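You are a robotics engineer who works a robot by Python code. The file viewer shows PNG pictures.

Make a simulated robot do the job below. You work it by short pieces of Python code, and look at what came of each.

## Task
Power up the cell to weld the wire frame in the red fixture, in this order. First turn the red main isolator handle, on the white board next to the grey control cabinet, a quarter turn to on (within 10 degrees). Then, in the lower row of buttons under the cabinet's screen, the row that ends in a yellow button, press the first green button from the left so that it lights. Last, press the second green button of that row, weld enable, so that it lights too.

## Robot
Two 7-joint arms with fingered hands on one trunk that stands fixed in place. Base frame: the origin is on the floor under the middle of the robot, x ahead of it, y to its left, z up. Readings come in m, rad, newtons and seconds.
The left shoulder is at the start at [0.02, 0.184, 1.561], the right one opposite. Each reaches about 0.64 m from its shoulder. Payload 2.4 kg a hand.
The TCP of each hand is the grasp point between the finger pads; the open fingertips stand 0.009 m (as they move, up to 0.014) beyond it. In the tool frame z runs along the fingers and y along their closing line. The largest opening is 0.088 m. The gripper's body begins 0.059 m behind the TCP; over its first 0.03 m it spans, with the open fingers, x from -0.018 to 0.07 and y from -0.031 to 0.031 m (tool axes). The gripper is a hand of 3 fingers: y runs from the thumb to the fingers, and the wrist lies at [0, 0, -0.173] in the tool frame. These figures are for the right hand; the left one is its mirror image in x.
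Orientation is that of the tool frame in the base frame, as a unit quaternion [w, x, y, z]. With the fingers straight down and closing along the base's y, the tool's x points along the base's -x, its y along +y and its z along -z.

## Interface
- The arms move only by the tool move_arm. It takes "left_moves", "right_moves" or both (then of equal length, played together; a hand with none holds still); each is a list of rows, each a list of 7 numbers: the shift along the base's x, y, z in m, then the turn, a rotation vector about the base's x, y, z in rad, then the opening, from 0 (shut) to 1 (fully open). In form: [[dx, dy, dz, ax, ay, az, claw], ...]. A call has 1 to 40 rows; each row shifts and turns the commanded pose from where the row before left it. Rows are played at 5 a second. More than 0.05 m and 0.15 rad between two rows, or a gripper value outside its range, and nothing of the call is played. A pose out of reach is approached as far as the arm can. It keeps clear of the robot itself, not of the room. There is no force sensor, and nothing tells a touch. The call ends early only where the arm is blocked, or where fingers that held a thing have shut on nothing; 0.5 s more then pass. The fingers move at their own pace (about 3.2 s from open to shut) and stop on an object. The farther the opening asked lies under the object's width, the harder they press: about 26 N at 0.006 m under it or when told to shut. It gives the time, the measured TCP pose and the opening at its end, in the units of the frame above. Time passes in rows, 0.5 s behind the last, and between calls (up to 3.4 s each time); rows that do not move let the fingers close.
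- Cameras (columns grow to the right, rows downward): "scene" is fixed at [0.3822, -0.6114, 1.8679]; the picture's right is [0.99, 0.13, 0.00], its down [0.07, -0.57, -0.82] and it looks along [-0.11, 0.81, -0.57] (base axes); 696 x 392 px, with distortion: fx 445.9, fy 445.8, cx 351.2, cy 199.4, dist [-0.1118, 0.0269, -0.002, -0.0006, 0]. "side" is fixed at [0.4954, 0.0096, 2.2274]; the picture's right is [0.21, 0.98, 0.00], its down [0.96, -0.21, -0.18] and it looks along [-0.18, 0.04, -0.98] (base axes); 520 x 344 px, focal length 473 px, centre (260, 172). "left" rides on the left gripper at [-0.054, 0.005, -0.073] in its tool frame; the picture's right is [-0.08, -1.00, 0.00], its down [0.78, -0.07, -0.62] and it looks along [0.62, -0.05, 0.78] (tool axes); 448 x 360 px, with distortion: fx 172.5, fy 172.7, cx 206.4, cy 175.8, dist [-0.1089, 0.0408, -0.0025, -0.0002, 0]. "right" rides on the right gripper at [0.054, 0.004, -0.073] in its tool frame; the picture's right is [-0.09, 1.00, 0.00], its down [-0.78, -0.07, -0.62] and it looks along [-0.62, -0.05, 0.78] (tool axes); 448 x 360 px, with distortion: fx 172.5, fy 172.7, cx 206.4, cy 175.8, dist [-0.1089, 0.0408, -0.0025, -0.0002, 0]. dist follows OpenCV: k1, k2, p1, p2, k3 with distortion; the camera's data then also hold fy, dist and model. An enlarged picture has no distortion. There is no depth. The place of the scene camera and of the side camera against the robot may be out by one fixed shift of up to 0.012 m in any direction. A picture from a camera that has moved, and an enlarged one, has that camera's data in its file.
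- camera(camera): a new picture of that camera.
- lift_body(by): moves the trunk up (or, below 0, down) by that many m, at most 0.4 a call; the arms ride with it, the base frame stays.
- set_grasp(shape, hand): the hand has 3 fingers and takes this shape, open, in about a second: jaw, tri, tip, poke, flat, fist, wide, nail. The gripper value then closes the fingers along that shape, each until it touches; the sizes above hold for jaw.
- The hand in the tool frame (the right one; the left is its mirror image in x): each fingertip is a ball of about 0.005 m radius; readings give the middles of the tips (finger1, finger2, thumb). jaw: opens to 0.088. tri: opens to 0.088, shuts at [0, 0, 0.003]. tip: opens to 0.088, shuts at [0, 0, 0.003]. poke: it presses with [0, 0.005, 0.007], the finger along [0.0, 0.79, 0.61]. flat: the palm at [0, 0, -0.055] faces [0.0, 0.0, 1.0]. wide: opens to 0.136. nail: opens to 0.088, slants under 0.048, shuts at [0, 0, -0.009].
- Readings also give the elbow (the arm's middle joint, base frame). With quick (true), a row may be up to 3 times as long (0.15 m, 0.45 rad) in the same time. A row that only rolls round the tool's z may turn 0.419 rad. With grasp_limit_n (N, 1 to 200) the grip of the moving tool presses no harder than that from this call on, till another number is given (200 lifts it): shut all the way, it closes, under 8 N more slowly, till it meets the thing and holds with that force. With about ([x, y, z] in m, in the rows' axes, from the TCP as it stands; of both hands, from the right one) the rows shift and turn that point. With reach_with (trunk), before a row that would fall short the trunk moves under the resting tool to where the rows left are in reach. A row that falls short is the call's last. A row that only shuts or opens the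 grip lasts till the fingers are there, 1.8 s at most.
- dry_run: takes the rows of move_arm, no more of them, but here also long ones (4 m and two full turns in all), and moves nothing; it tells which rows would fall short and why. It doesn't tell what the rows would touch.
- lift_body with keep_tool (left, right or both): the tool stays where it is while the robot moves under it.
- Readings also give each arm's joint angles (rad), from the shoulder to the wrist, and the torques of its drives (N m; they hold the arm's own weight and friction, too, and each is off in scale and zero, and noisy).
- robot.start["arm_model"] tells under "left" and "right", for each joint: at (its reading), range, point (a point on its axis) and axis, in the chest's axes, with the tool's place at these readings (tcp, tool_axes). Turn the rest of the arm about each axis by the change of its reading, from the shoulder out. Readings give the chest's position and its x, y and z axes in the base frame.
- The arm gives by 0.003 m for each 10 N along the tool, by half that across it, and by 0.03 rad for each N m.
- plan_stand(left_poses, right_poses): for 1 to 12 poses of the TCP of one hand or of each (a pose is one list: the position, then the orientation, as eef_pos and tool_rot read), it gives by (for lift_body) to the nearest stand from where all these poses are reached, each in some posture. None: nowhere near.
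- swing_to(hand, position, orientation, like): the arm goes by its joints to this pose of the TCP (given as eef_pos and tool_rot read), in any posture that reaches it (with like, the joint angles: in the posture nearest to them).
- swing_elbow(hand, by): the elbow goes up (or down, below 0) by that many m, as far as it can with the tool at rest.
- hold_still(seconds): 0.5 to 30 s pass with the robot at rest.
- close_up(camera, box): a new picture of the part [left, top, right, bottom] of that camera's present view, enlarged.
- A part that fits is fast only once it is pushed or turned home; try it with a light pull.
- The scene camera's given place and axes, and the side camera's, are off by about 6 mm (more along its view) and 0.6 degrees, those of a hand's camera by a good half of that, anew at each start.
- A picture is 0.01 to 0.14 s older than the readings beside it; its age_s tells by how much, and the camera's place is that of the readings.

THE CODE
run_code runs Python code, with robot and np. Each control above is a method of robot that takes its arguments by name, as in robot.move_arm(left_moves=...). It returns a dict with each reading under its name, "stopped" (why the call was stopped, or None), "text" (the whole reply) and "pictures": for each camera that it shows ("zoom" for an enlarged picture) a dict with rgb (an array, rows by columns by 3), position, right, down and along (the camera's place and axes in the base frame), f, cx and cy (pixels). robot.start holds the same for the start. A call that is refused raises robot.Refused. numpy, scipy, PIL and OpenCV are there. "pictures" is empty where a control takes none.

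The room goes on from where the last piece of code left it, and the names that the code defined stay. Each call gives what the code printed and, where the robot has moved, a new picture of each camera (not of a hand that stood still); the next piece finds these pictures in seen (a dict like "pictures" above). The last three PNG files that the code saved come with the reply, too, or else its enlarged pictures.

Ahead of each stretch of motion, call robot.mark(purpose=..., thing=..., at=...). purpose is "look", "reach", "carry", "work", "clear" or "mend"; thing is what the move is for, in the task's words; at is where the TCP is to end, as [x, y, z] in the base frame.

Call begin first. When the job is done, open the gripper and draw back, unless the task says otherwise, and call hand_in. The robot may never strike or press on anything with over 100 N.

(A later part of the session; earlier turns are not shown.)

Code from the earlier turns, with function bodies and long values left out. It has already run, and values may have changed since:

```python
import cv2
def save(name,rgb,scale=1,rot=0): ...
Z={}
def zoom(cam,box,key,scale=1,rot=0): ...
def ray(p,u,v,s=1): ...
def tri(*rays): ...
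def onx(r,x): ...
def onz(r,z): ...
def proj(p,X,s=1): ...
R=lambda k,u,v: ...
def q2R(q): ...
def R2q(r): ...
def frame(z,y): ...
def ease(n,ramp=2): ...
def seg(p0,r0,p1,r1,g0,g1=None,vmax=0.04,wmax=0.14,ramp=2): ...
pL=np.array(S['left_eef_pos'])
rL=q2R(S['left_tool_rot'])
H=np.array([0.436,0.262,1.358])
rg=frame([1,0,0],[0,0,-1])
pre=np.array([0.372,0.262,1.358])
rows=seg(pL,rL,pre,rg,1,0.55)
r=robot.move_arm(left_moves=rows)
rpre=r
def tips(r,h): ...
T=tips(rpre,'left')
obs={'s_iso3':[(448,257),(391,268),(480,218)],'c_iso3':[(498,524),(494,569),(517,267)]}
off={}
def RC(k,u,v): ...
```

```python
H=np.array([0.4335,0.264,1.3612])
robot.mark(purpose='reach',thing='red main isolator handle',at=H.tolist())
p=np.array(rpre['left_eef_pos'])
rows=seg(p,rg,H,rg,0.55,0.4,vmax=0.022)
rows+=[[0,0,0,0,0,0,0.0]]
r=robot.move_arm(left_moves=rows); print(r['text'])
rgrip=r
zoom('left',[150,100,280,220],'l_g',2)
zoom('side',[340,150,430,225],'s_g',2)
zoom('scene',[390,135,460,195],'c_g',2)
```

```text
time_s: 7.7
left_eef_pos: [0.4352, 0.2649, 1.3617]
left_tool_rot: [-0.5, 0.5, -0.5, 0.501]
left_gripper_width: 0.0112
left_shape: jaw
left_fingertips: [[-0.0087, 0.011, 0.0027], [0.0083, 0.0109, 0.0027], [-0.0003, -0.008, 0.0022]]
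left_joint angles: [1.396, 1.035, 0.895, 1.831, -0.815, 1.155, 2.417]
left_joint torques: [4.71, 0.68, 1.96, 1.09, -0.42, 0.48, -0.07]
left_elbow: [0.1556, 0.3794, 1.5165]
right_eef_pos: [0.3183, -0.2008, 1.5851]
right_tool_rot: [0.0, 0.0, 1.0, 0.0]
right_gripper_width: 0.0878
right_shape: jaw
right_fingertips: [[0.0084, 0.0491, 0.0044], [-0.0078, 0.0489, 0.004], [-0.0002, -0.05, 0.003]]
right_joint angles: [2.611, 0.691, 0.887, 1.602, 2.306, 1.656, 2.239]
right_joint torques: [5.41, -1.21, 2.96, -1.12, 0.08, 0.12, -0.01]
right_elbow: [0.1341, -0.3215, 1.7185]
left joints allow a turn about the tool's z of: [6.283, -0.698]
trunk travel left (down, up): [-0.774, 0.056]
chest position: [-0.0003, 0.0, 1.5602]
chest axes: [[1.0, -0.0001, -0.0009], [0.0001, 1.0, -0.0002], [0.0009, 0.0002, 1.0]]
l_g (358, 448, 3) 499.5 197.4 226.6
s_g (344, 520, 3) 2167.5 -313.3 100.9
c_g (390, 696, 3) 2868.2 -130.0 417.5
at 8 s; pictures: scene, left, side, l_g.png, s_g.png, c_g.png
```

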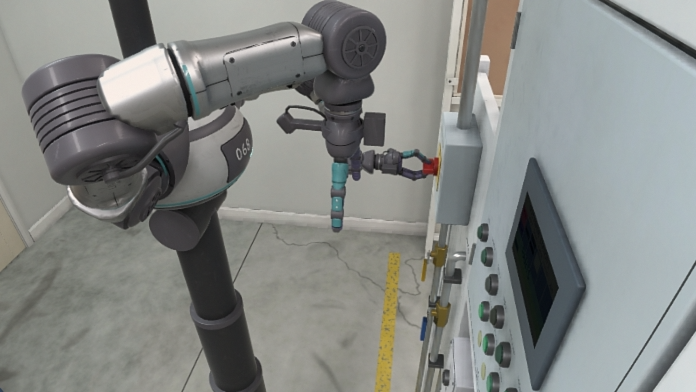

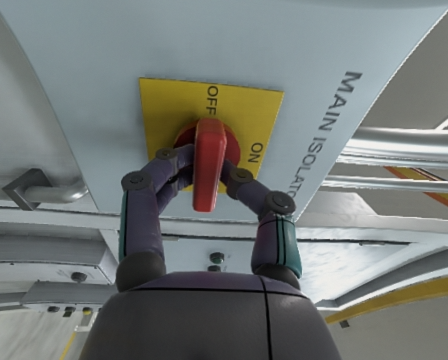

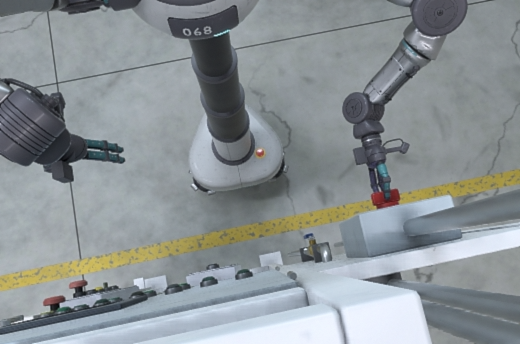

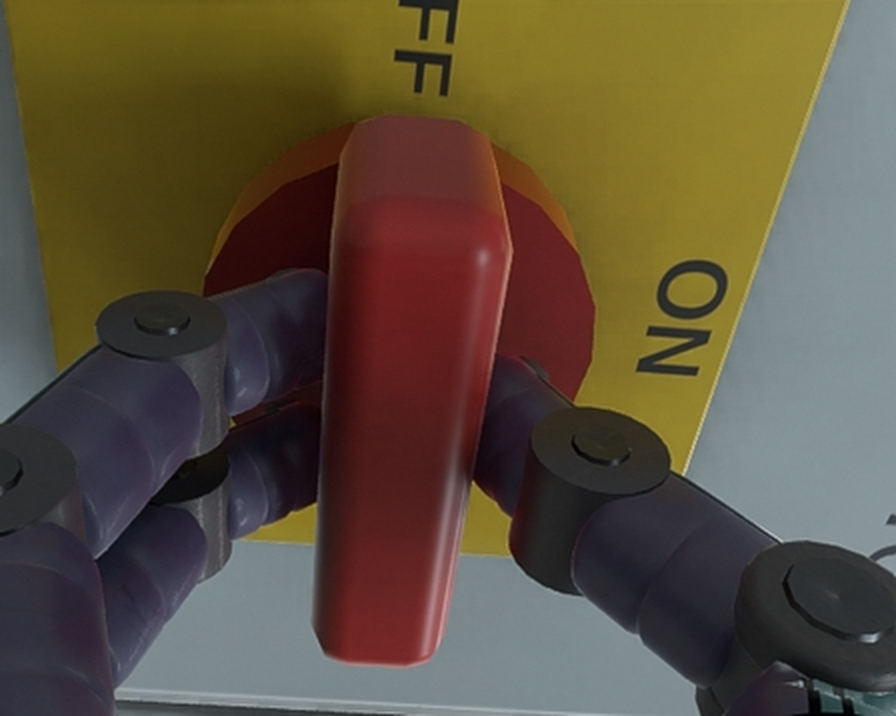

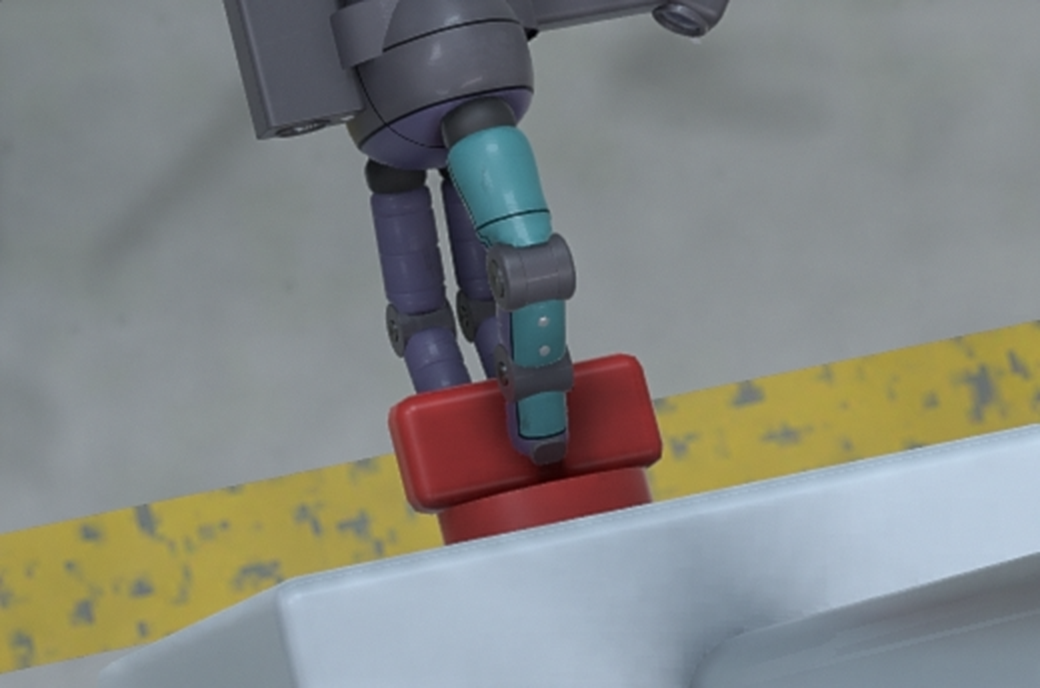

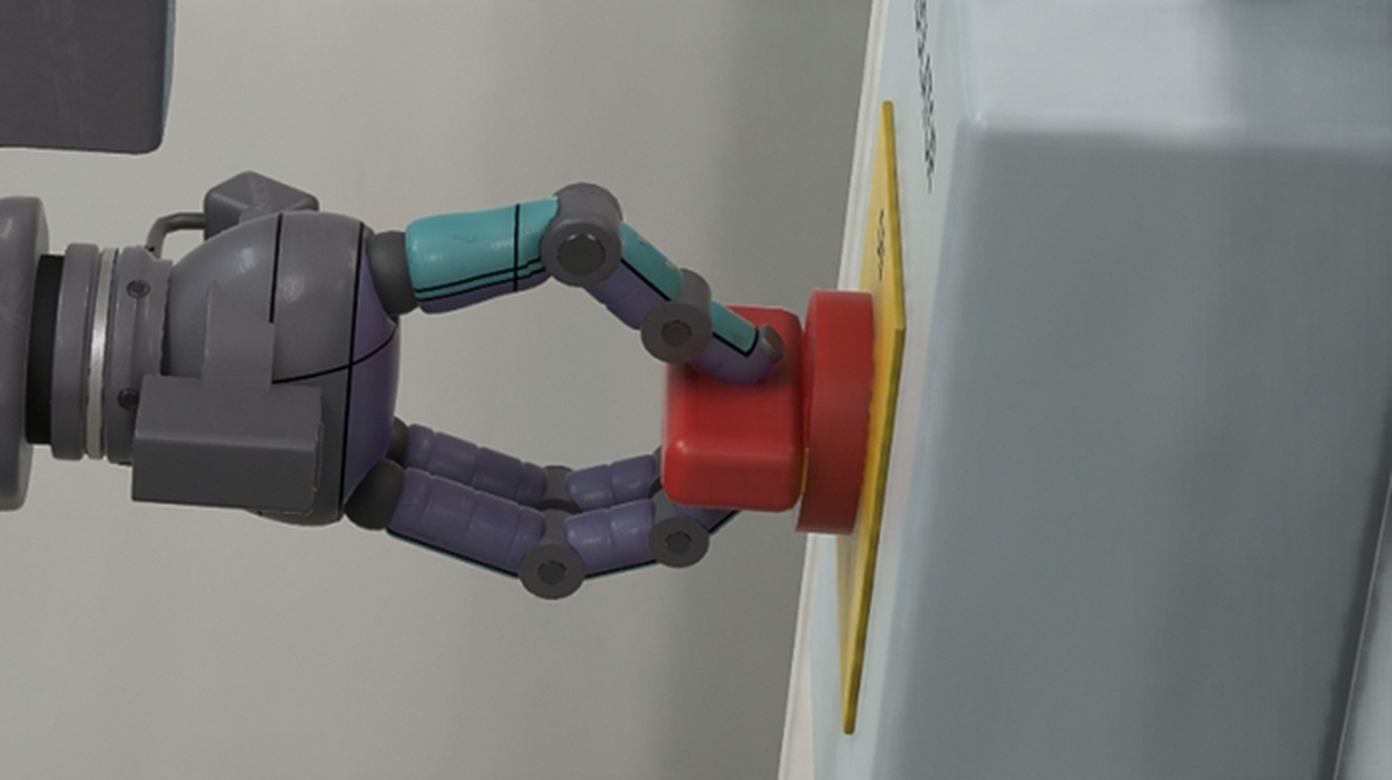

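```python
robot.mark(purpose='work',thing='red main isolator handle',at=H.tolist())
w=ease(14,2)
rows=[[0,0,0,float(np.pi/2*k),0,0,0.0] for k in w]
r=robot.move_arm(left_moves=rows,about=[0,-0.0003,-0.001]); print(r['text'])
rturn=r
zoom('left',[130,70,300,220],'l_t',2)
zoom('side',[340,150,430,225],'s_t',2)
zoom('scene',[390,135,460,195],'c_t',2)
```

```text
time_s: 10.8
left_eef_pos: [0.4341, 0.2637, 1.3605]
left_tool_rot: [0.705, -0.001, 0.709, 0.002]
left_gripper_width: 0.0113
left_shape: jaw
left_fingertips: [[-0.0087, 0.011, 0.0027], [0.0077, 0.01, 0.0025], [-0.0005, -0.0083, 0.0013]]
left_joint angles: [1.595, 0.894, 0.578, 1.827, -0.724, 1.295, 0.988]
left_joint torques: [5.77, -0.29, 1.59, 1.08, -0.29, 0.29, -0.09]
left_elbow: [0.1803, 0.3623, 1.5419]
right_eef_pos: [0.3179, -0.2009, 1.5856]
right_tool_rot: [0.0, 0.0, 1.0, 0.0]
right_gripper_width: 0.0878
right_shape: jaw
right_fingertips: [[0.0084, 0.0491, 0.0044], [-0.0078, 0.0489, 0.004], [-0.0002, -0.05, 0.003]]
right_joint angles: [2.613, 0.695, 0.887, 1.607, 2.306, 1.655, 2.241]
right_joint torques: [4.85, -1.45, 2.87, -1.27, -0.01, 0.02, -0.04]
right_elbow: [0.1349, -0.3195, 1.7216]
left joints allow a turn about the tool's z of: [5.411, -2.269]
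trunk travel left (down, up): [-0.774, 0.056]
chest position: [0.0015, -0.0004, 1.5615]
chest axes: [[1.0, 0.0, -0.001], [0.0, 1.0, -0.0001], [0.001, 0.0001, 1.0]]
l_t (358, 448, 3) 392.1 202.5 253.5
s_t (344, 520, 3) 2167.5 -313.3 100.9
c_t (390, 696, 3) 2868.2 -130.0 417.5
at 11 s; pictures: scene, left, side, l_t.png, s_t.png, c_t.png
```

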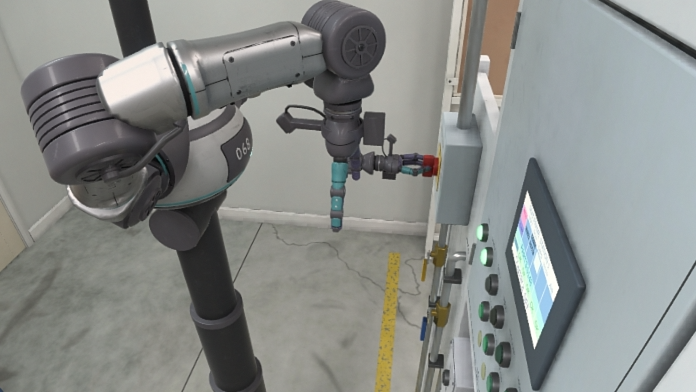

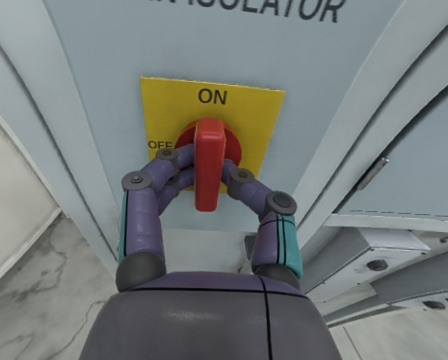

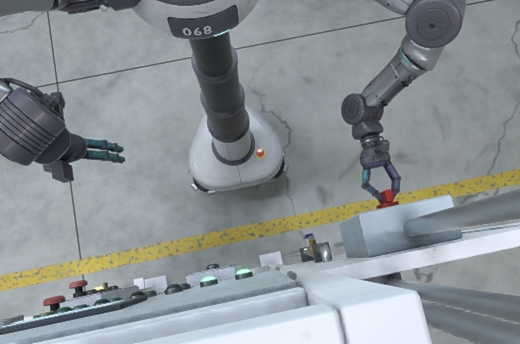

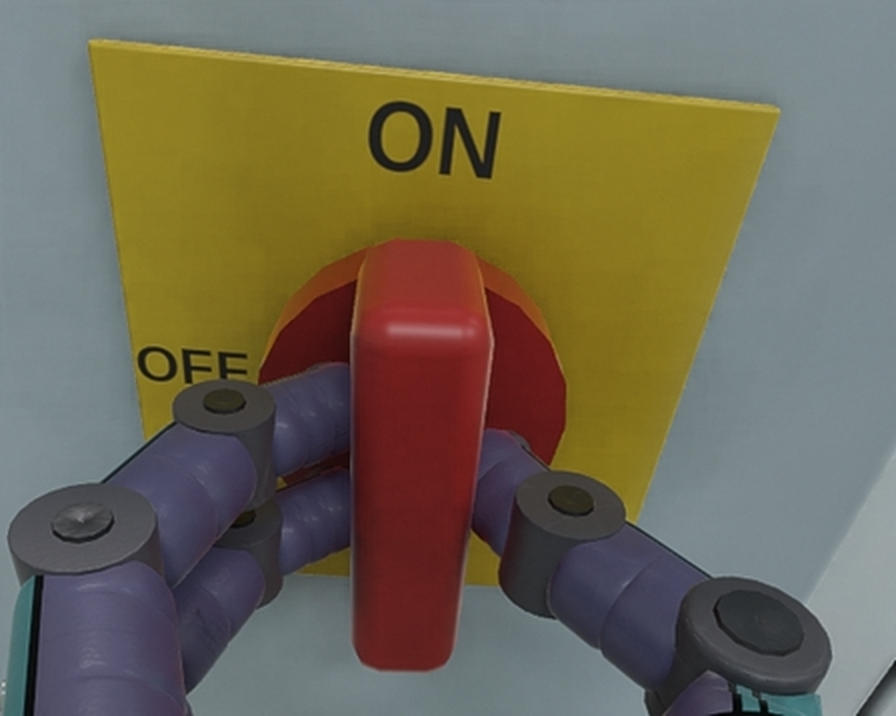

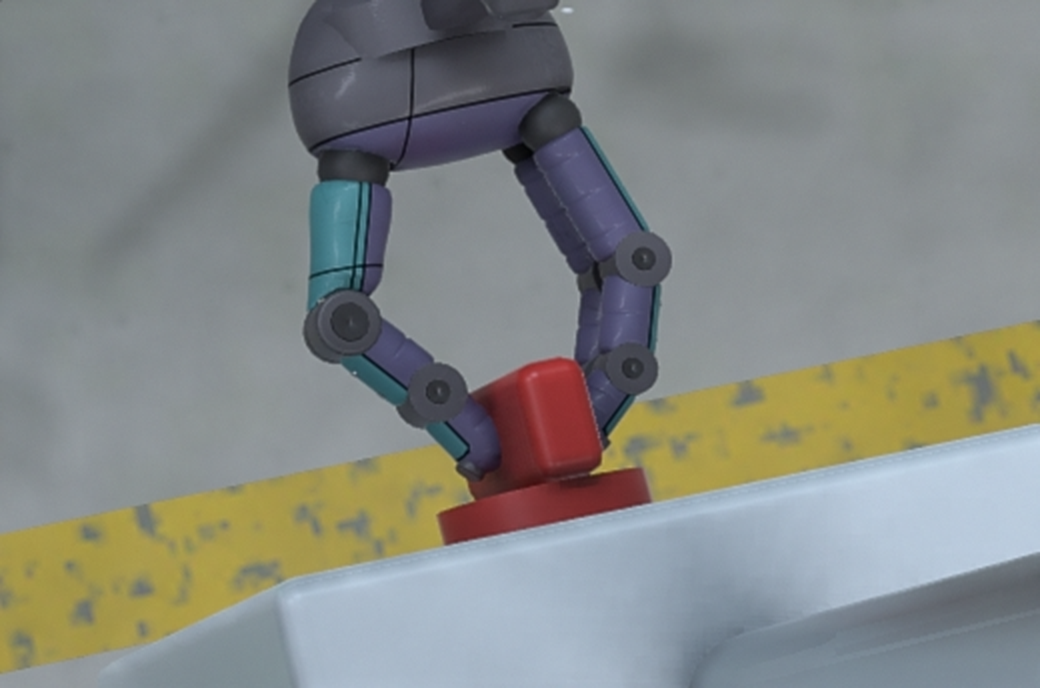

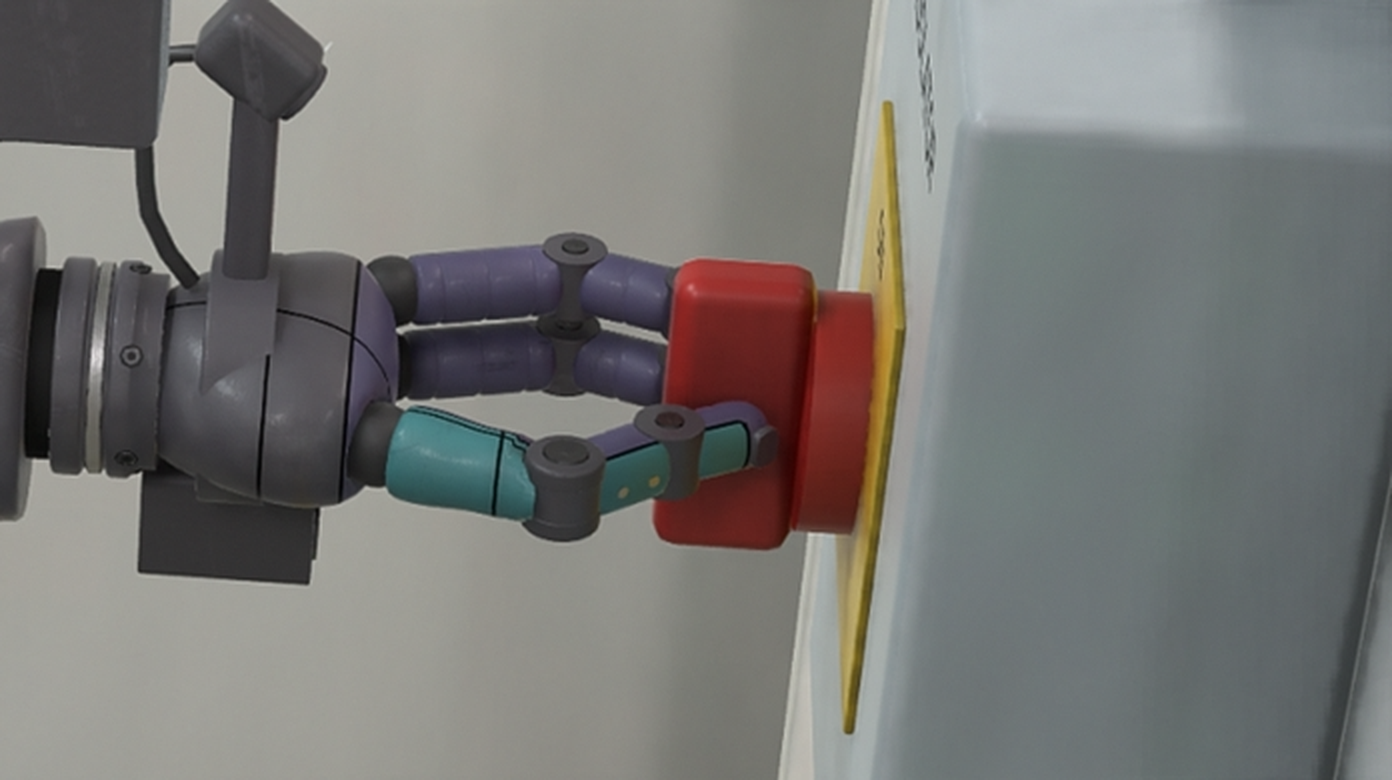

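```python
p=np.array(rturn['left_eef_pos']); rr=q2R(rturn['left_tool_rot'])
back=p+[-0.08,0,0]
robot.mark(purpose='clear',thing='red main isolator handle',at=back.tolist())
rows=[[0,0,0,0,0,0,0.42]]+seg(p,rr,back,rr,0.42,0.8,vmax=0.025)
print(robot.dry_run(left_moves=rows)['text'])
r=robot.move_arm(left_moves=rows); print(r['text'])
robot.mark(purpose='reach',thing='first green button (control on)',at=[0.505,-0.135,1.343])
r=robot.set_grasp(shape='poke',hand='right'); print(r['text'])
rpoke=r
zoom('right',[110,110,330,300],'r_poke',2)
zoom('side',[40,110,150,200],'s_poke',2)
zoom('left',[150,50,280,170],'l_on',2)
```

```text
every row is in reach
left fingertips at the last pose, as now bent (base frame): [[0.357, 0.274, 1.368], [0.357, 0.273, 1.352], [0.356, 0.254, 1.36]]
time_s: 14.3
left_eef_pos: [0.3542, 0.2632, 1.3604]
left_tool_rot: [0.706, -0.001, 0.708, 0.001]
left_gripper_width: 0.0704
left_shape: jaw
left_fingertips: [[-0.0078, 0.0405, 0.0036], [0.0078, 0.0393, 0.0034], [-0.0003, -0.0404, 0.0029]]
left_joint angles: [1.595, 1.063, 0.447, 2.129, -0.89, 1.489, 0.873]
left_joint torques: [4.11, 0.57, 1.16, 1.17, -0.01, 0.06, -0.07]
left_elbow: [0.1478, 0.3873, 1.5386]
right_eef_pos: [0.318, -0.2016, 1.5865]
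right_tool_rot: [0.001, 0.0, 1.0, 0.0]
right_gripper_width: 0.0878
right_shape: jaw
right_fingertips: [[0.0084, 0.0491, 0.0044], [-0.0078, 0.0489, 0.004], [-0.0002, -0.05, 0.003]]
right_joint angles: [2.613, 0.693, 0.887, 1.607, 2.306, 1.655, 2.241]
right_joint torques: [4.81, -1.42, 2.85, -1.34, -0.01, 0.0, -0.05]
right_elbow: [0.1349, -0.3195, 1.7216]
left joints allow a turn about the tool's z of: [4.538, -2.269]
trunk travel left (down, up): [-0.774, 0.056]
chest position: [-0.0, 0.001, 1.5607]
chest axes: [[1.0, 0.0, -0.0002], [0.0, 1.0, 0.0], [0.0002, 0.0, 1.0]]
time_s: 15.9
left_eef_pos: [0.3542, 0.2632, 1.3604]
left_tool_rot: [0.706, -0.001, 0.708, 0.0]
left_gripper_width: 0.0704
left_shape: jaw
left_fingertips: [[-0.0078, 0.0405, 0.0036], [0.0078, 0.0393, 0.0034], [-0.0003, -0.0404, 0.0029]]
left_joint angles: [1.595, 1.063, 0.447, 2.129, -0.89, 1.489, 0.873]
left_joint torques: [3.8, 0.24, 1.02, 1.13, -0.1, 0.15, -0.1]
left_elbow: [0.1478, 0.3873, 1.5386]
right_eef_pos: [0.318, -0.2016, 1.5865]
right_tool_rot: [0.001, 0.0, 1.0, 0.0]
right_gripper_width: 0.0001
right_shape: poke
right_fingertips: [[0.0082, 0.0093, -0.0122], [-0.008, 0.0092, -0.0114], [0.0011, 0.0188, -0.008]]
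right_joint angles: [2.613, 0.693, 0.887, 1.607, 2.306, 1.655, 2.241]
right_joint torques: [4.89, -1.42, 2.9, -1.3, -0.01, 0.0, -0.04]
right_elbow: [0.1349, -0.3195, 1.7216]
trunk travel left (down, up): [-0.774, 0.056]
chest position: [-0.0, 0.001, 1.5607]
chest axes: [[1.0, 0.0, -0.0002], [0.0, 1.0, 0.0], [0.0002, 0.0, 1.0]]
r_poke (358, 448, 3) 302.8 197.4 121.6
s_poke (344, 520, 3) 1806.3 890.7 237.0
l_on (358, 448, 3) 486.1 197.7 374.5
at 16 s; pictures: scene, right, left, side, r_poke.png, s_poke.png, l_on.png
```

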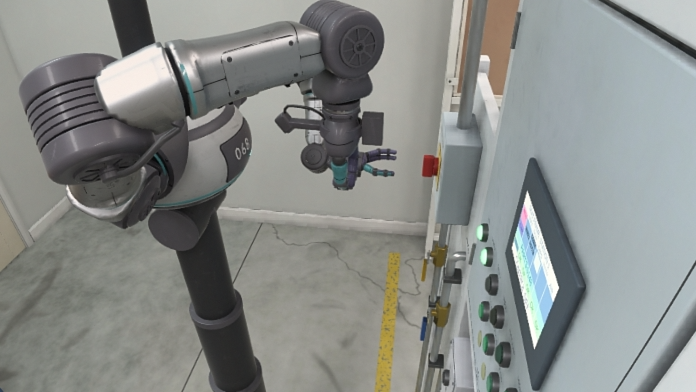

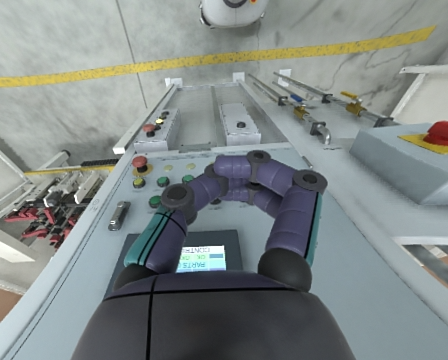

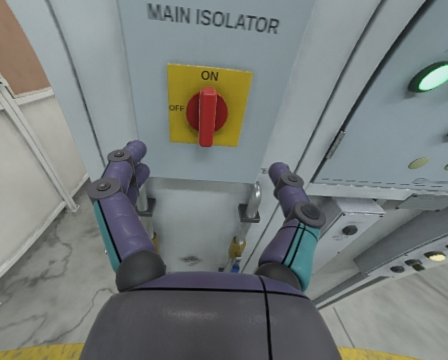

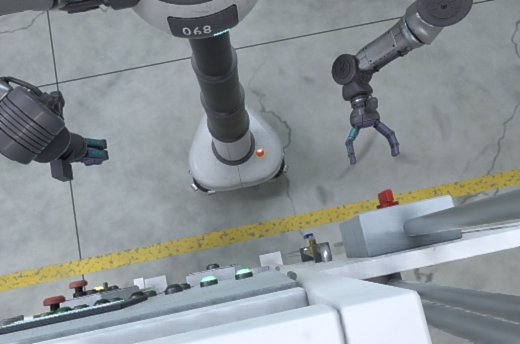

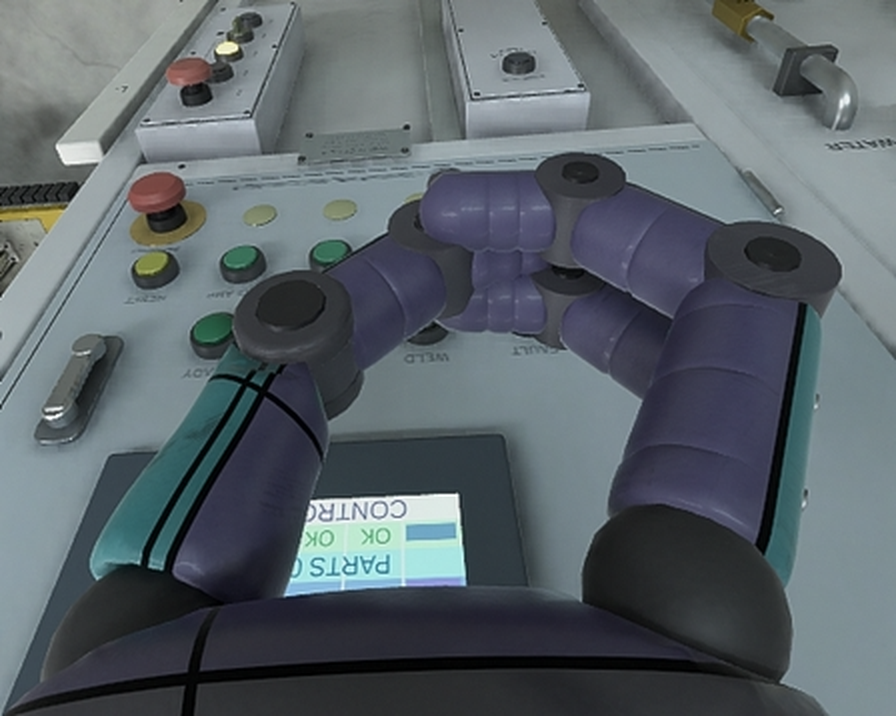

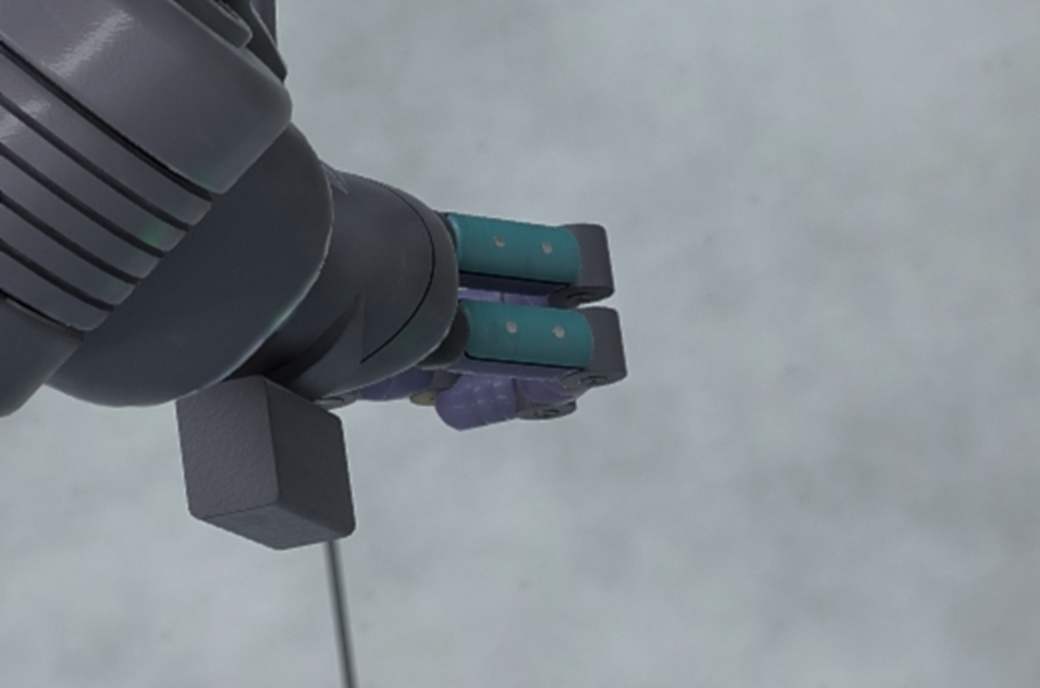

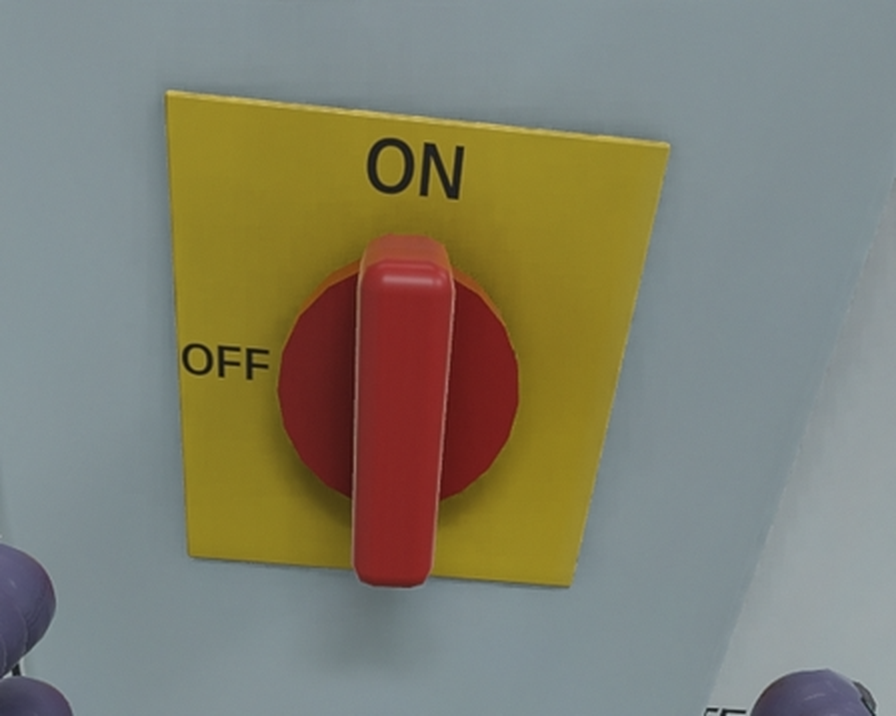

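```python
c=robot.camera(camera='right'); print(c['text'])
p=zoom('right',[170,130,290,225],'r_poke2',2)
im=cv2.resize(np.ascontiguousarray(p['rgb']),None,fx=2,fy=2,interpolation=cv2.INTER_CUBIC)
Rr=q2R(rpoke['right_tool_rot']); Pr=np.array(rpoke['right_eef_pos'])
for X,col in zip(list(tips(rpoke,'right'))+[Pr+Rr.apply([0,0.005,0.007])],[(255,0,0),(0,255,0),(0,0,255),(255,255,0)]):
    uv=proj(p,X,2); print(uv); cv2.circle(im,tuple(int(x) for x in uv),5,col,-1)
save('r_poke2.png',im)
zoom('scene',[310,145,380,205],'c_poke',2)
print([onx(R('l_on',*uv),0.424) for uv in [(406,290),(392,575)]])
```

```text
taken
r_poke2 (358, 448, 3) 626.1 133.8 171.9
[392.70209976 319.05614258]
[396.17684466 499.93239207]
[535.08064446 356.46600739]
[319.48901038 256.51647801]
c_poke (390, 696, 3) 2889.4 388.0 353.0
[array([0.424 , 0.2647, 1.3794]), array([0.424 , 0.263 , 1.3358])]
at 16 s; pictures: r_poke2.png, c_poke.png
```

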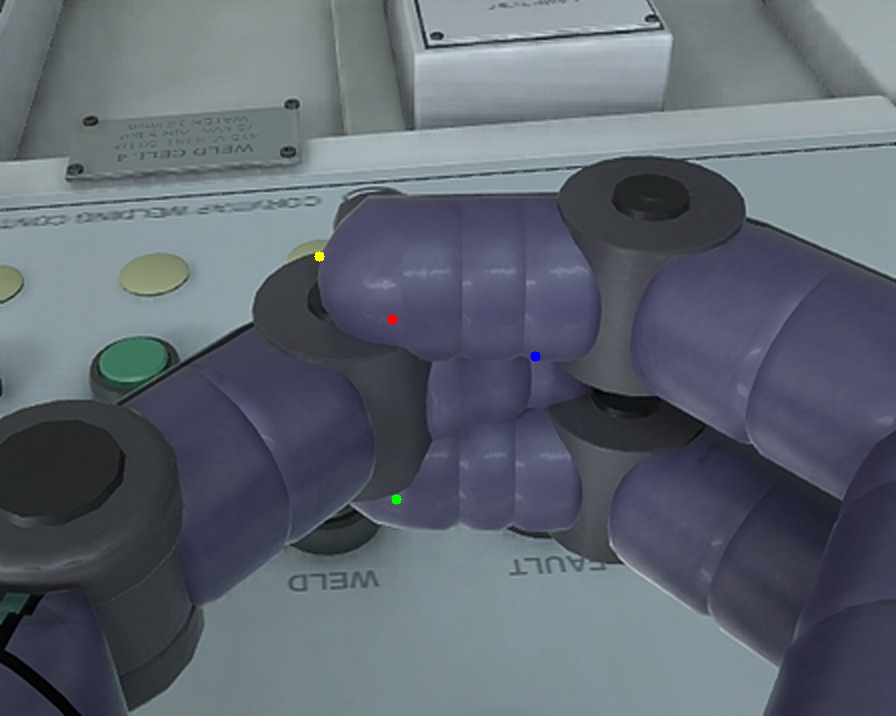

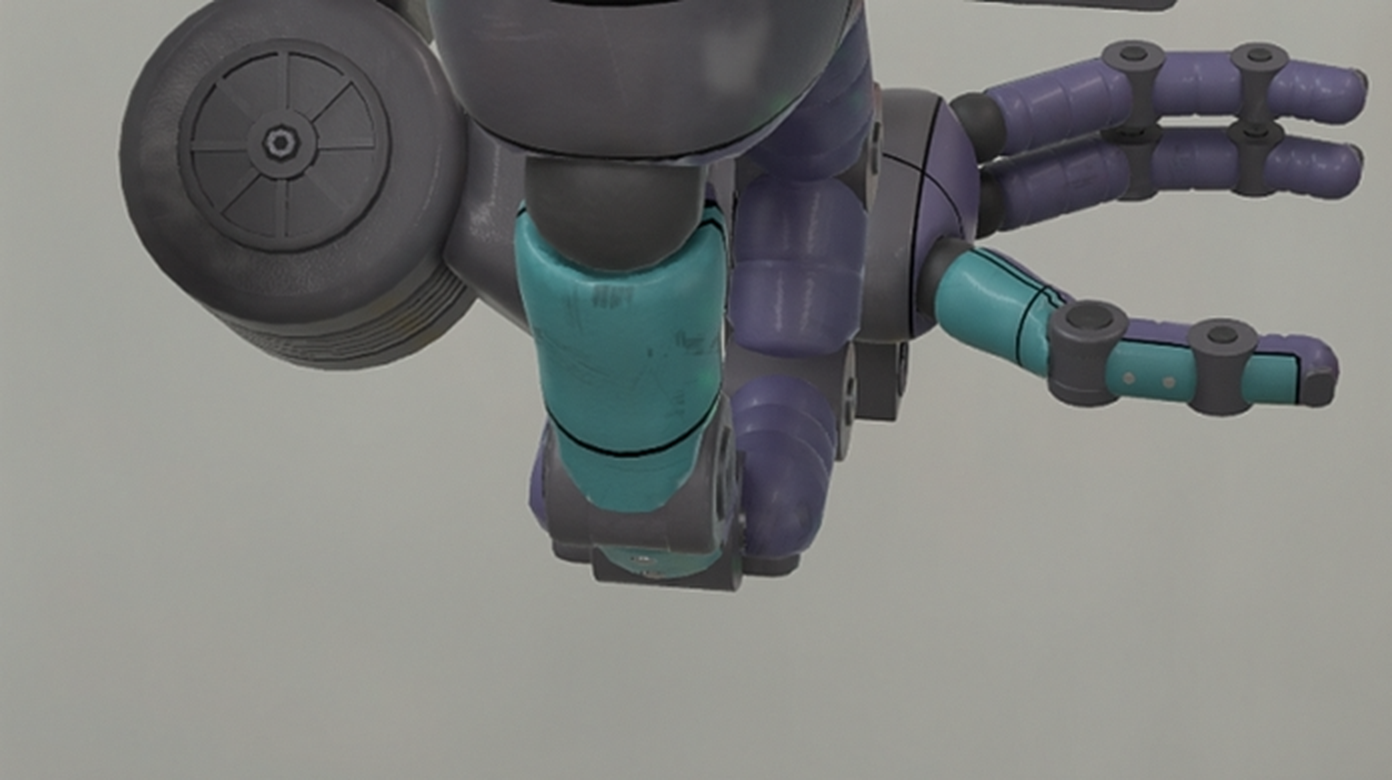

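```python
print('b1',tri(R('r_btn',546,231),RC('c_btn',587,213),RC('s_btn',425,333)))
print('b2',tri(R('r_btn',230,256),RC('c_btn',634,550),RC('s_btn',150,391)))
print([onx(R('r_btn',*uv),0.512) for uv in [(488,231),(605,231),(468,250),(622,250)]])
B1=np.array([0.512,-0.136,1.347]);B2=np.array([0.512,-0.199,1.347])
for y in ([0,1,0],[0,0,-1],[0,0,1],[0,-1,0]):
    rb=frame([1,0,0],y)
    pre=B1-[0.06,0,0]
    rows=seg(Pr,Rr,pre,rb,1)
    n=len(rows)
    rows+=[[0.06,0,0,0,0,0,1],[-0.03,0,0,0,0,0,1],[0,-0.063,0,0,0,0,1],[0.03,0,0,0,0,0,1]]
    print(y,n,robot.dry_run(right_moves=rows)['text'])
```

```text
b1 (array([ 0.5125, -0.1352,  1.3445]), [0.002, 0.0018, 0.0034])
b2 (array([ 0.5122, -0.198 ,  1.3458]), [0.0021, 0.0021, 0.0033])
[array([ 0.512 , -0.1477,  1.3468]), array([ 0.512 , -0.1255,  1.3492]), array([ 0.512 , -0.1522,  1.3523]), array([ 0.512 , -0.1233,  1.3554])]
[0, 1, 0] 14 right hand would fall short: row 17, 18 (row 17: joint 3, 7 at its end (1 is at the shoulder); short by 0.012 m and 0.017 rad; another posture of the arm reaches the last pose; with reach_with the robot looks for a place from which the rows are in reach)
right fingertips at the last pose, as now bent (base frame): [[0.499, -0.189, 1.338], [0.5, -0.189, 1.354], [0.503, -0.179, 1.346]]
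[0, 0, -1] 17 every row is in reach
right fingertips at the last pose, as now bent (base frame): [[0.499, -0.206, 1.337], [0.499, -0.19, 1.337], [0.503, -0.198, 1.327]]
[0, 0, 1] 17 every row is in reach
right fingertips at the last pose, as now bent (base frame): [[0.499, -0.19, 1.355], [0.499, -0.206, 1.355], [0.503, -0.198, 1.365]]
[0, -1, 0] 25 right hand would fall short: row 28, 29 (row 28: joint 3, 7 at its end (1 is at the shoulder); short by 0.022 m and 0.0 rad; another posture of the arm reaches the last pose; with reach_with the robot looks for a place from which the rows are in reach)
right fingertips at the last pose, as now bent (base frame): [[0.499, -0.206, 1.354], [0.499, -0.206, 1.338], [0.503, -0.216, 1.346]]
at 16 s; pictures: scene, side
```

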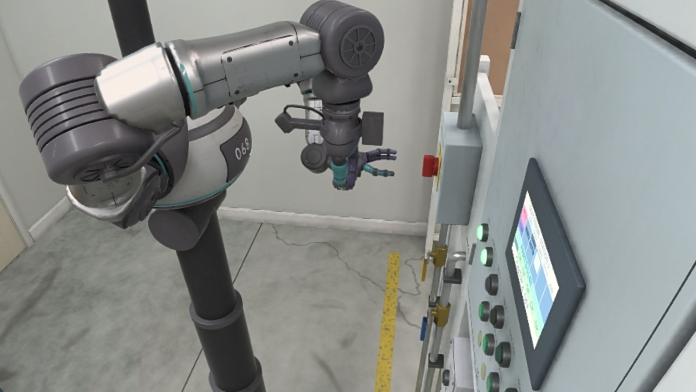

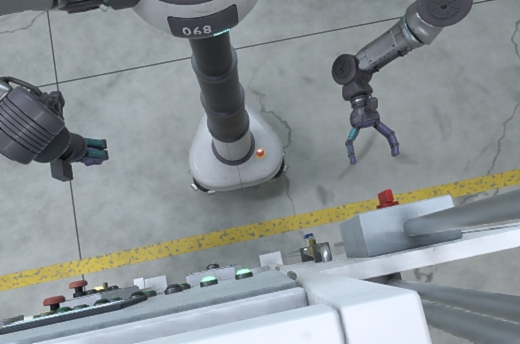

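```python
B1=np.array([0.512,-0.1355,1.346]);B2=np.array([0.512,-0.198,1.346])
rb=frame([1,0,0],[0,0,-1])
tipT=np.array([0,0.002,0.009])
pre=B1-rb.apply(tipT)-[0.055,0,0]
robot.mark(purpose='reach',thing='first green button (control on)',at=pre.tolist())
rows=seg(Pr,Rr,pre,rb,1)
r=robot.move_arm(right_moves=rows); print(r['text'])
rpre2=r
print(tips(r,'right'))
zoom('right',[140,90,300,230],'r_pre',2)
zoom('scene',[400,270,520,370],'c_pre',2)
zoom('side',[130,205,240,305],'s_pre',2)
```

```text
time_s: 19.8
left_eef_pos: [0.3546, 0.2633, 1.36]
left_tool_rot: [0.706, -0.001, 0.708, 0.0]
left_gripper_width: 0.0704
left_shape: jaw
left_fingertips: [[-0.0078, 0.0405, 0.0036], [0.0078, 0.0393, 0.0034], [-0.0003, -0.0404, 0.0029]]
left_joint angles: [1.592, 1.059, 0.449, 2.126, -0.89, 1.491, 0.874]
left_joint torques: [4.38, 0.64, 0.96, 1.5, -0.08, 0.13, -0.11]
left_elbow: [0.1464, 0.3883, 1.5403]
right_eef_pos: [0.447, -0.1352, 1.3479]
right_tool_rot: [0.499, -0.499, 0.501, -0.501]
right_gripper_width: 0.0001
right_shape: poke
right_fingertips: [[0.0078, 0.0082, -0.0211], [-0.0086, 0.0079, -0.0216], [0.0005, 0.0006, 0.003]]
right_joint angles: [1.604, 0.246, 0.45, 1.744, -0.204, 1.604, 2.665]
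right_joint torques: [6.94, -0.12, 2.09, -0.26, -0.06, 0.19, -0.04]
right_elbow: [0.2527, -0.2295, 1.5445]
right joints allow a turn about the tool's z of: [1.571, -6.283]
trunk travel left (down, up): [-0.774, 0.056]
chest position: [0.0002, 0.0012, 1.5612]
chest axes: [[1.0, 0.0, -0.0003], [0.0, 1.0, -0.0002], [0.0003, 0.0002, 1.0]]
[[ 0.42586897 -0.14291554  1.3397    ]
 [ 0.42543457 -0.12651367  1.34      ]
 [ 0.44999798 -0.135712    1.3473    ]]
r_pre (358, 448, 3) 422.2 187.7 219.6
c_pre (390, 696, 3) 1637.9 -63.4 -260.9
s_pre (344, 520, 3) 1625.6 518.0 -113.5
at 20 s; pictures: scene, right, side, r_pre.png, c_pre.png, s_pre.png
```

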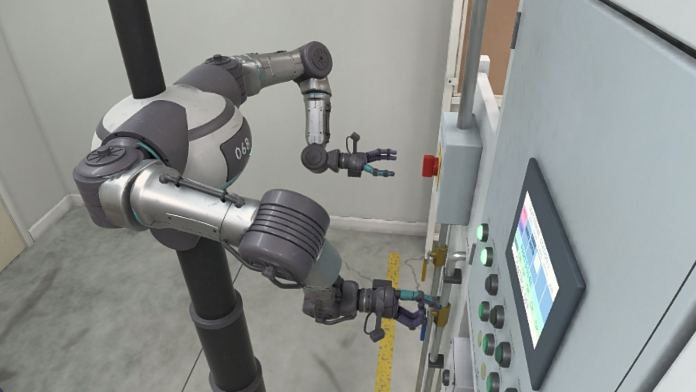

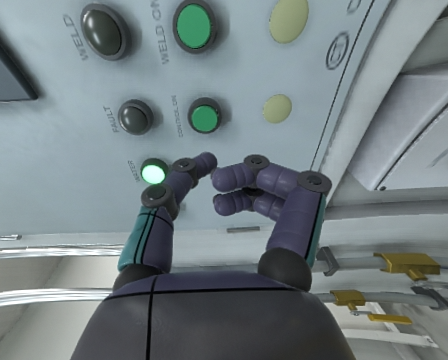

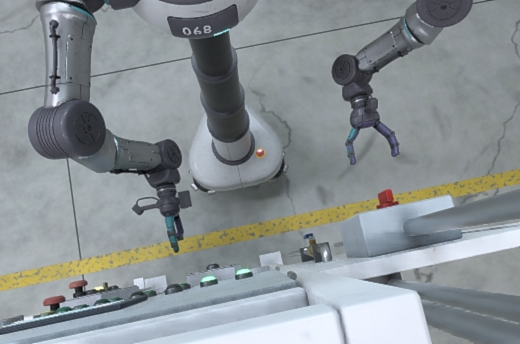

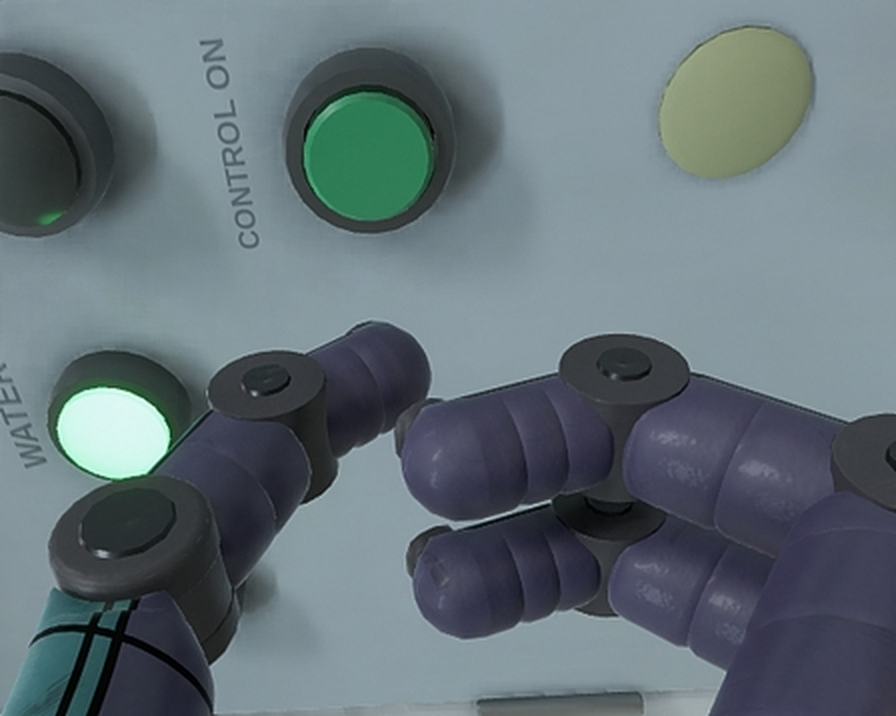

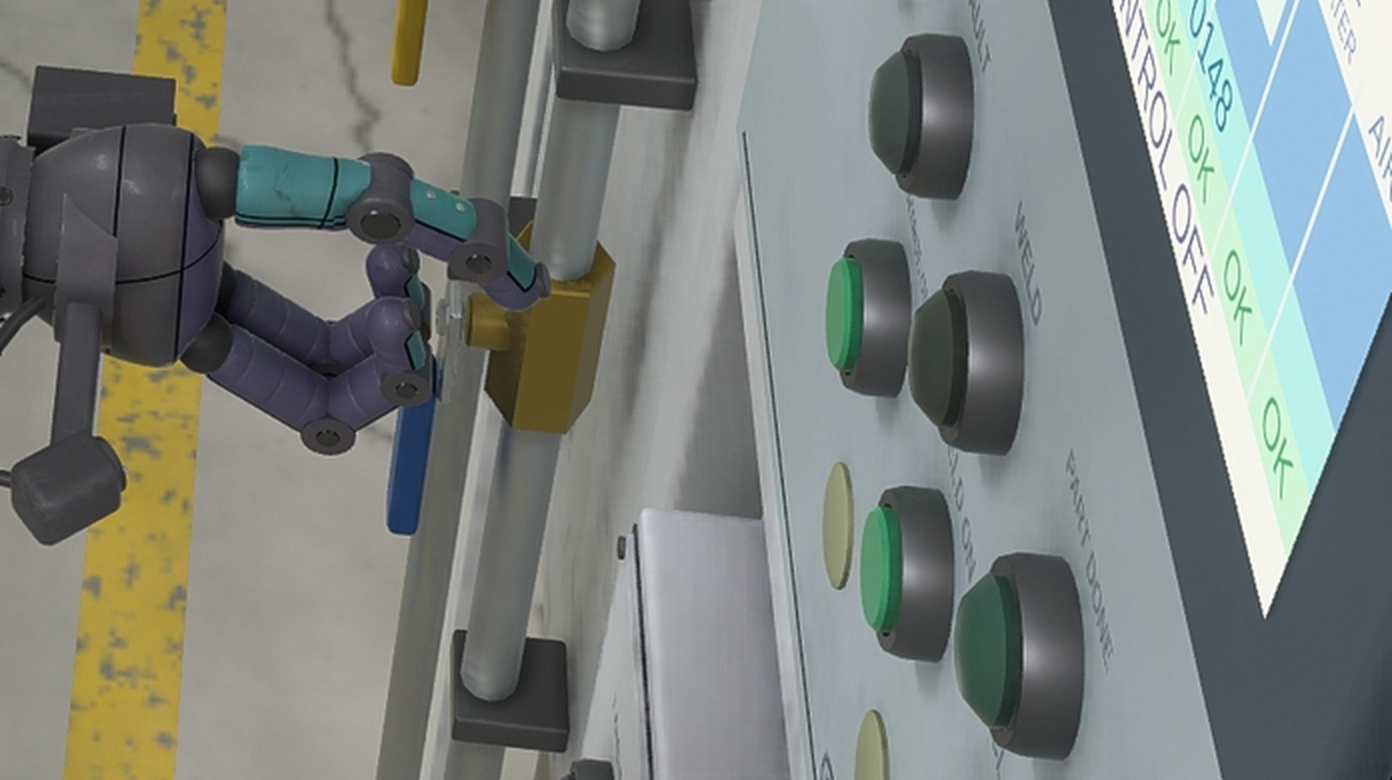

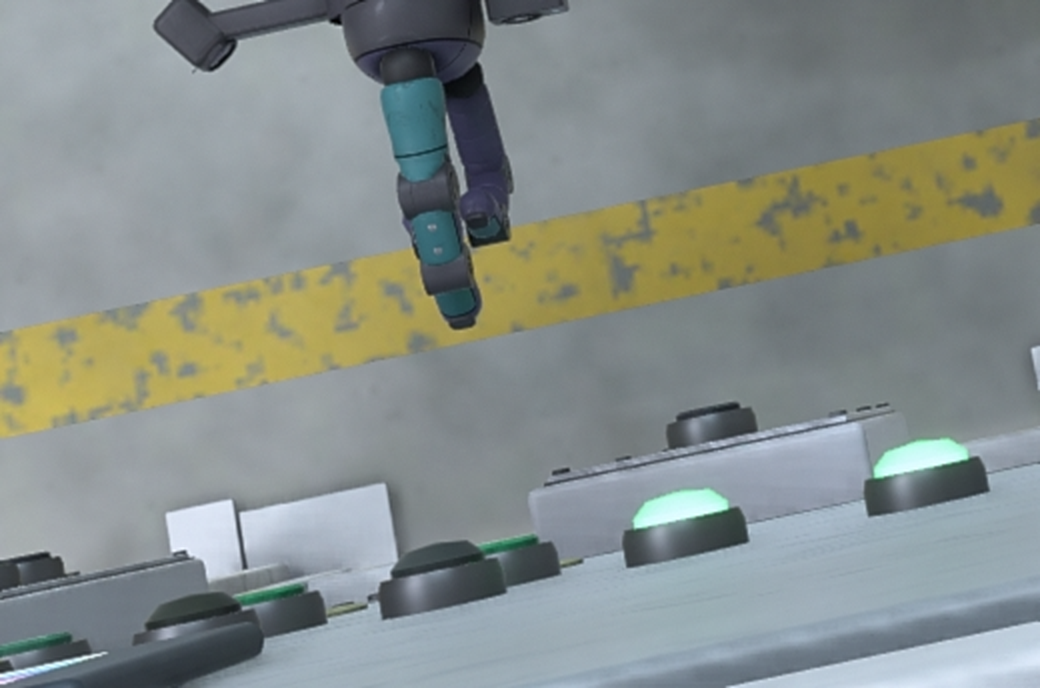

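```python
T=tips(rpre2,'right')
o2={}
for k,uv in {'c_pre':(521,285),'s_pre':(460,306),'r_pre':(385,368)}.items():
    o,d=R(k,*uv); X=T[2]; e=(X-o)-d*((X-o)@d); o2[k]=e; print(k,e.round(4),proj(Z[k],X,2))
def R2(k,u,v):
    o,d=R(k,u,v); return o+o2[k],d
print('b1',tri(R('r_pre',367,160),R2('c_pre',838,314),R2('s_pre',507,540)))
print('b1',tri(R('r_pre',367,160),R('r_btn',546,231)))
print('b1',tri(R2('r_pre',367,160),R2('c_pre',838,314),R2('s_pre',507,540)))
print('b2',tri(ray(seen['right'],194.5,27),R2('c_pre',875,568),R2('s_pre',272,591)))
print('b2',tri(ray(seen['right'],194.5,27),R('r_btn',230,256)))
```

```text
c_pre [-0.0043  0.002   0.0012] [500.24268662 271.74425302]
s_pre [ 0.0021  0.0018 -0.0004] [468.41834546 312.6834061 ]
r_pre [-0.0007  0.001   0.0015] [372.34797514 380.37707801]
b1 (array([ 0.5134, -0.1356,  1.3481]), [0.0013, 0.0004, 0.0016])
b1 (array([ 0.5121, -0.137 ,  1.3482]), [0.0004, 0.0004])
b1 (array([ 0.5132, -0.1353,  1.349 ]), [0.0009, 0.001, 0.0014])
b2 (array([ 0.5131, -0.1977,  1.3488]), [0.0005, 0.0008, 0.0011])
b2 (array([ 0.5121, -0.1981,  1.3492]), [0.0001, 0.0001])
at 20 s; pictures: none, as the robot has not moved
```

```python
p=np.array(rpre2['right_eef_pos'])
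robot.mark(purpose='work',thing='first green button (control on)',at=(p+[0.063,-0.0003,0.001]).tolist())
rows=[[0.012,0,0.0005,0,0,0,1],[0.02,-0.0003,0.0005,0,0,0,1],[0.014,0,0,0,0,0,1],[0.007,0,0,0,0,0,1],[0.004,0,0,0,0,0,1],[0.003,0,0,0,0,0,1],[0.003,0,0,0,0,0,1]]
r=robot.move_arm(right_moves=rows); print(r['text']); rp1=r
print(tips(r,'right'))
zoom('right',[150,100,270,210],'r_p1',2)
zoom('scene',[440,270,560,370],'c_p1',2)
```

```text
time_s: 21.5
left_eef_pos: [0.3546, 0.2629, 1.36]
left_tool_rot: [0.707, -0.001, 0.707, 0.001]
left_gripper_width: 0.0704
left_shape: jaw
left_fingertips: [[-0.0078, 0.0405, 0.0036], [0.0078, 0.0393, 0.0034], [-0.0003, -0.0404, 0.0029]]
left_joint angles: [1.592, 1.059, 0.449, 2.126, -0.89, 1.491, 0.874]
left_joint torques: [3.73, 0.14, 1.05, 1.23, -0.06, 0.14, -0.07]
left_elbow: [0.1464, 0.3883, 1.5403]
right_eef_pos: [0.5092, -0.1353, 1.3478]
right_tool_rot: [0.499, -0.499, 0.502, -0.5]
right_gripper_width: 0.0001
right_shape: poke
right_fingertips: [[0.0078, 0.0082, -0.0211], [-0.0086, 0.0079, -0.0216], [-0.0008, 0.0003, 0.0021]]
right_joint angles: [1.567, 0.204, 0.49, 1.41, -0.185, 1.321, 2.691]
right_joint torques: [7.46, -0.03, 1.9, -1.25, -0.06, -0.02, -0.05]
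right_elbow: [0.2567, -0.2256, 1.5376]
right joints allow a turn about the tool's z of: [1.571, -6.283]
trunk travel left (down, up): [-0.774, 0.056]
chest position: [-0.0005, 0.001, 1.5619]
chest axes: [[1.0, -0.0001, 0.0007], [0.0001, 1.0, -0.0002], [-0.0007, 0.0002, 1.0]]
[[ 0.48805263 -0.14299913  1.33962675]
 [ 0.48761886 -0.1265979   1.33996048]
 [ 0.51130258 -0.1345078   1.34749739]]
r_p1 (358, 448, 3) 547.4 211.7 247.3
c_p1 (390, 696, 3) 1617.5 -210.3 -258.5
at 22 s; pictures: scene, right, left, side, r_p1.png, c_p1.png
```

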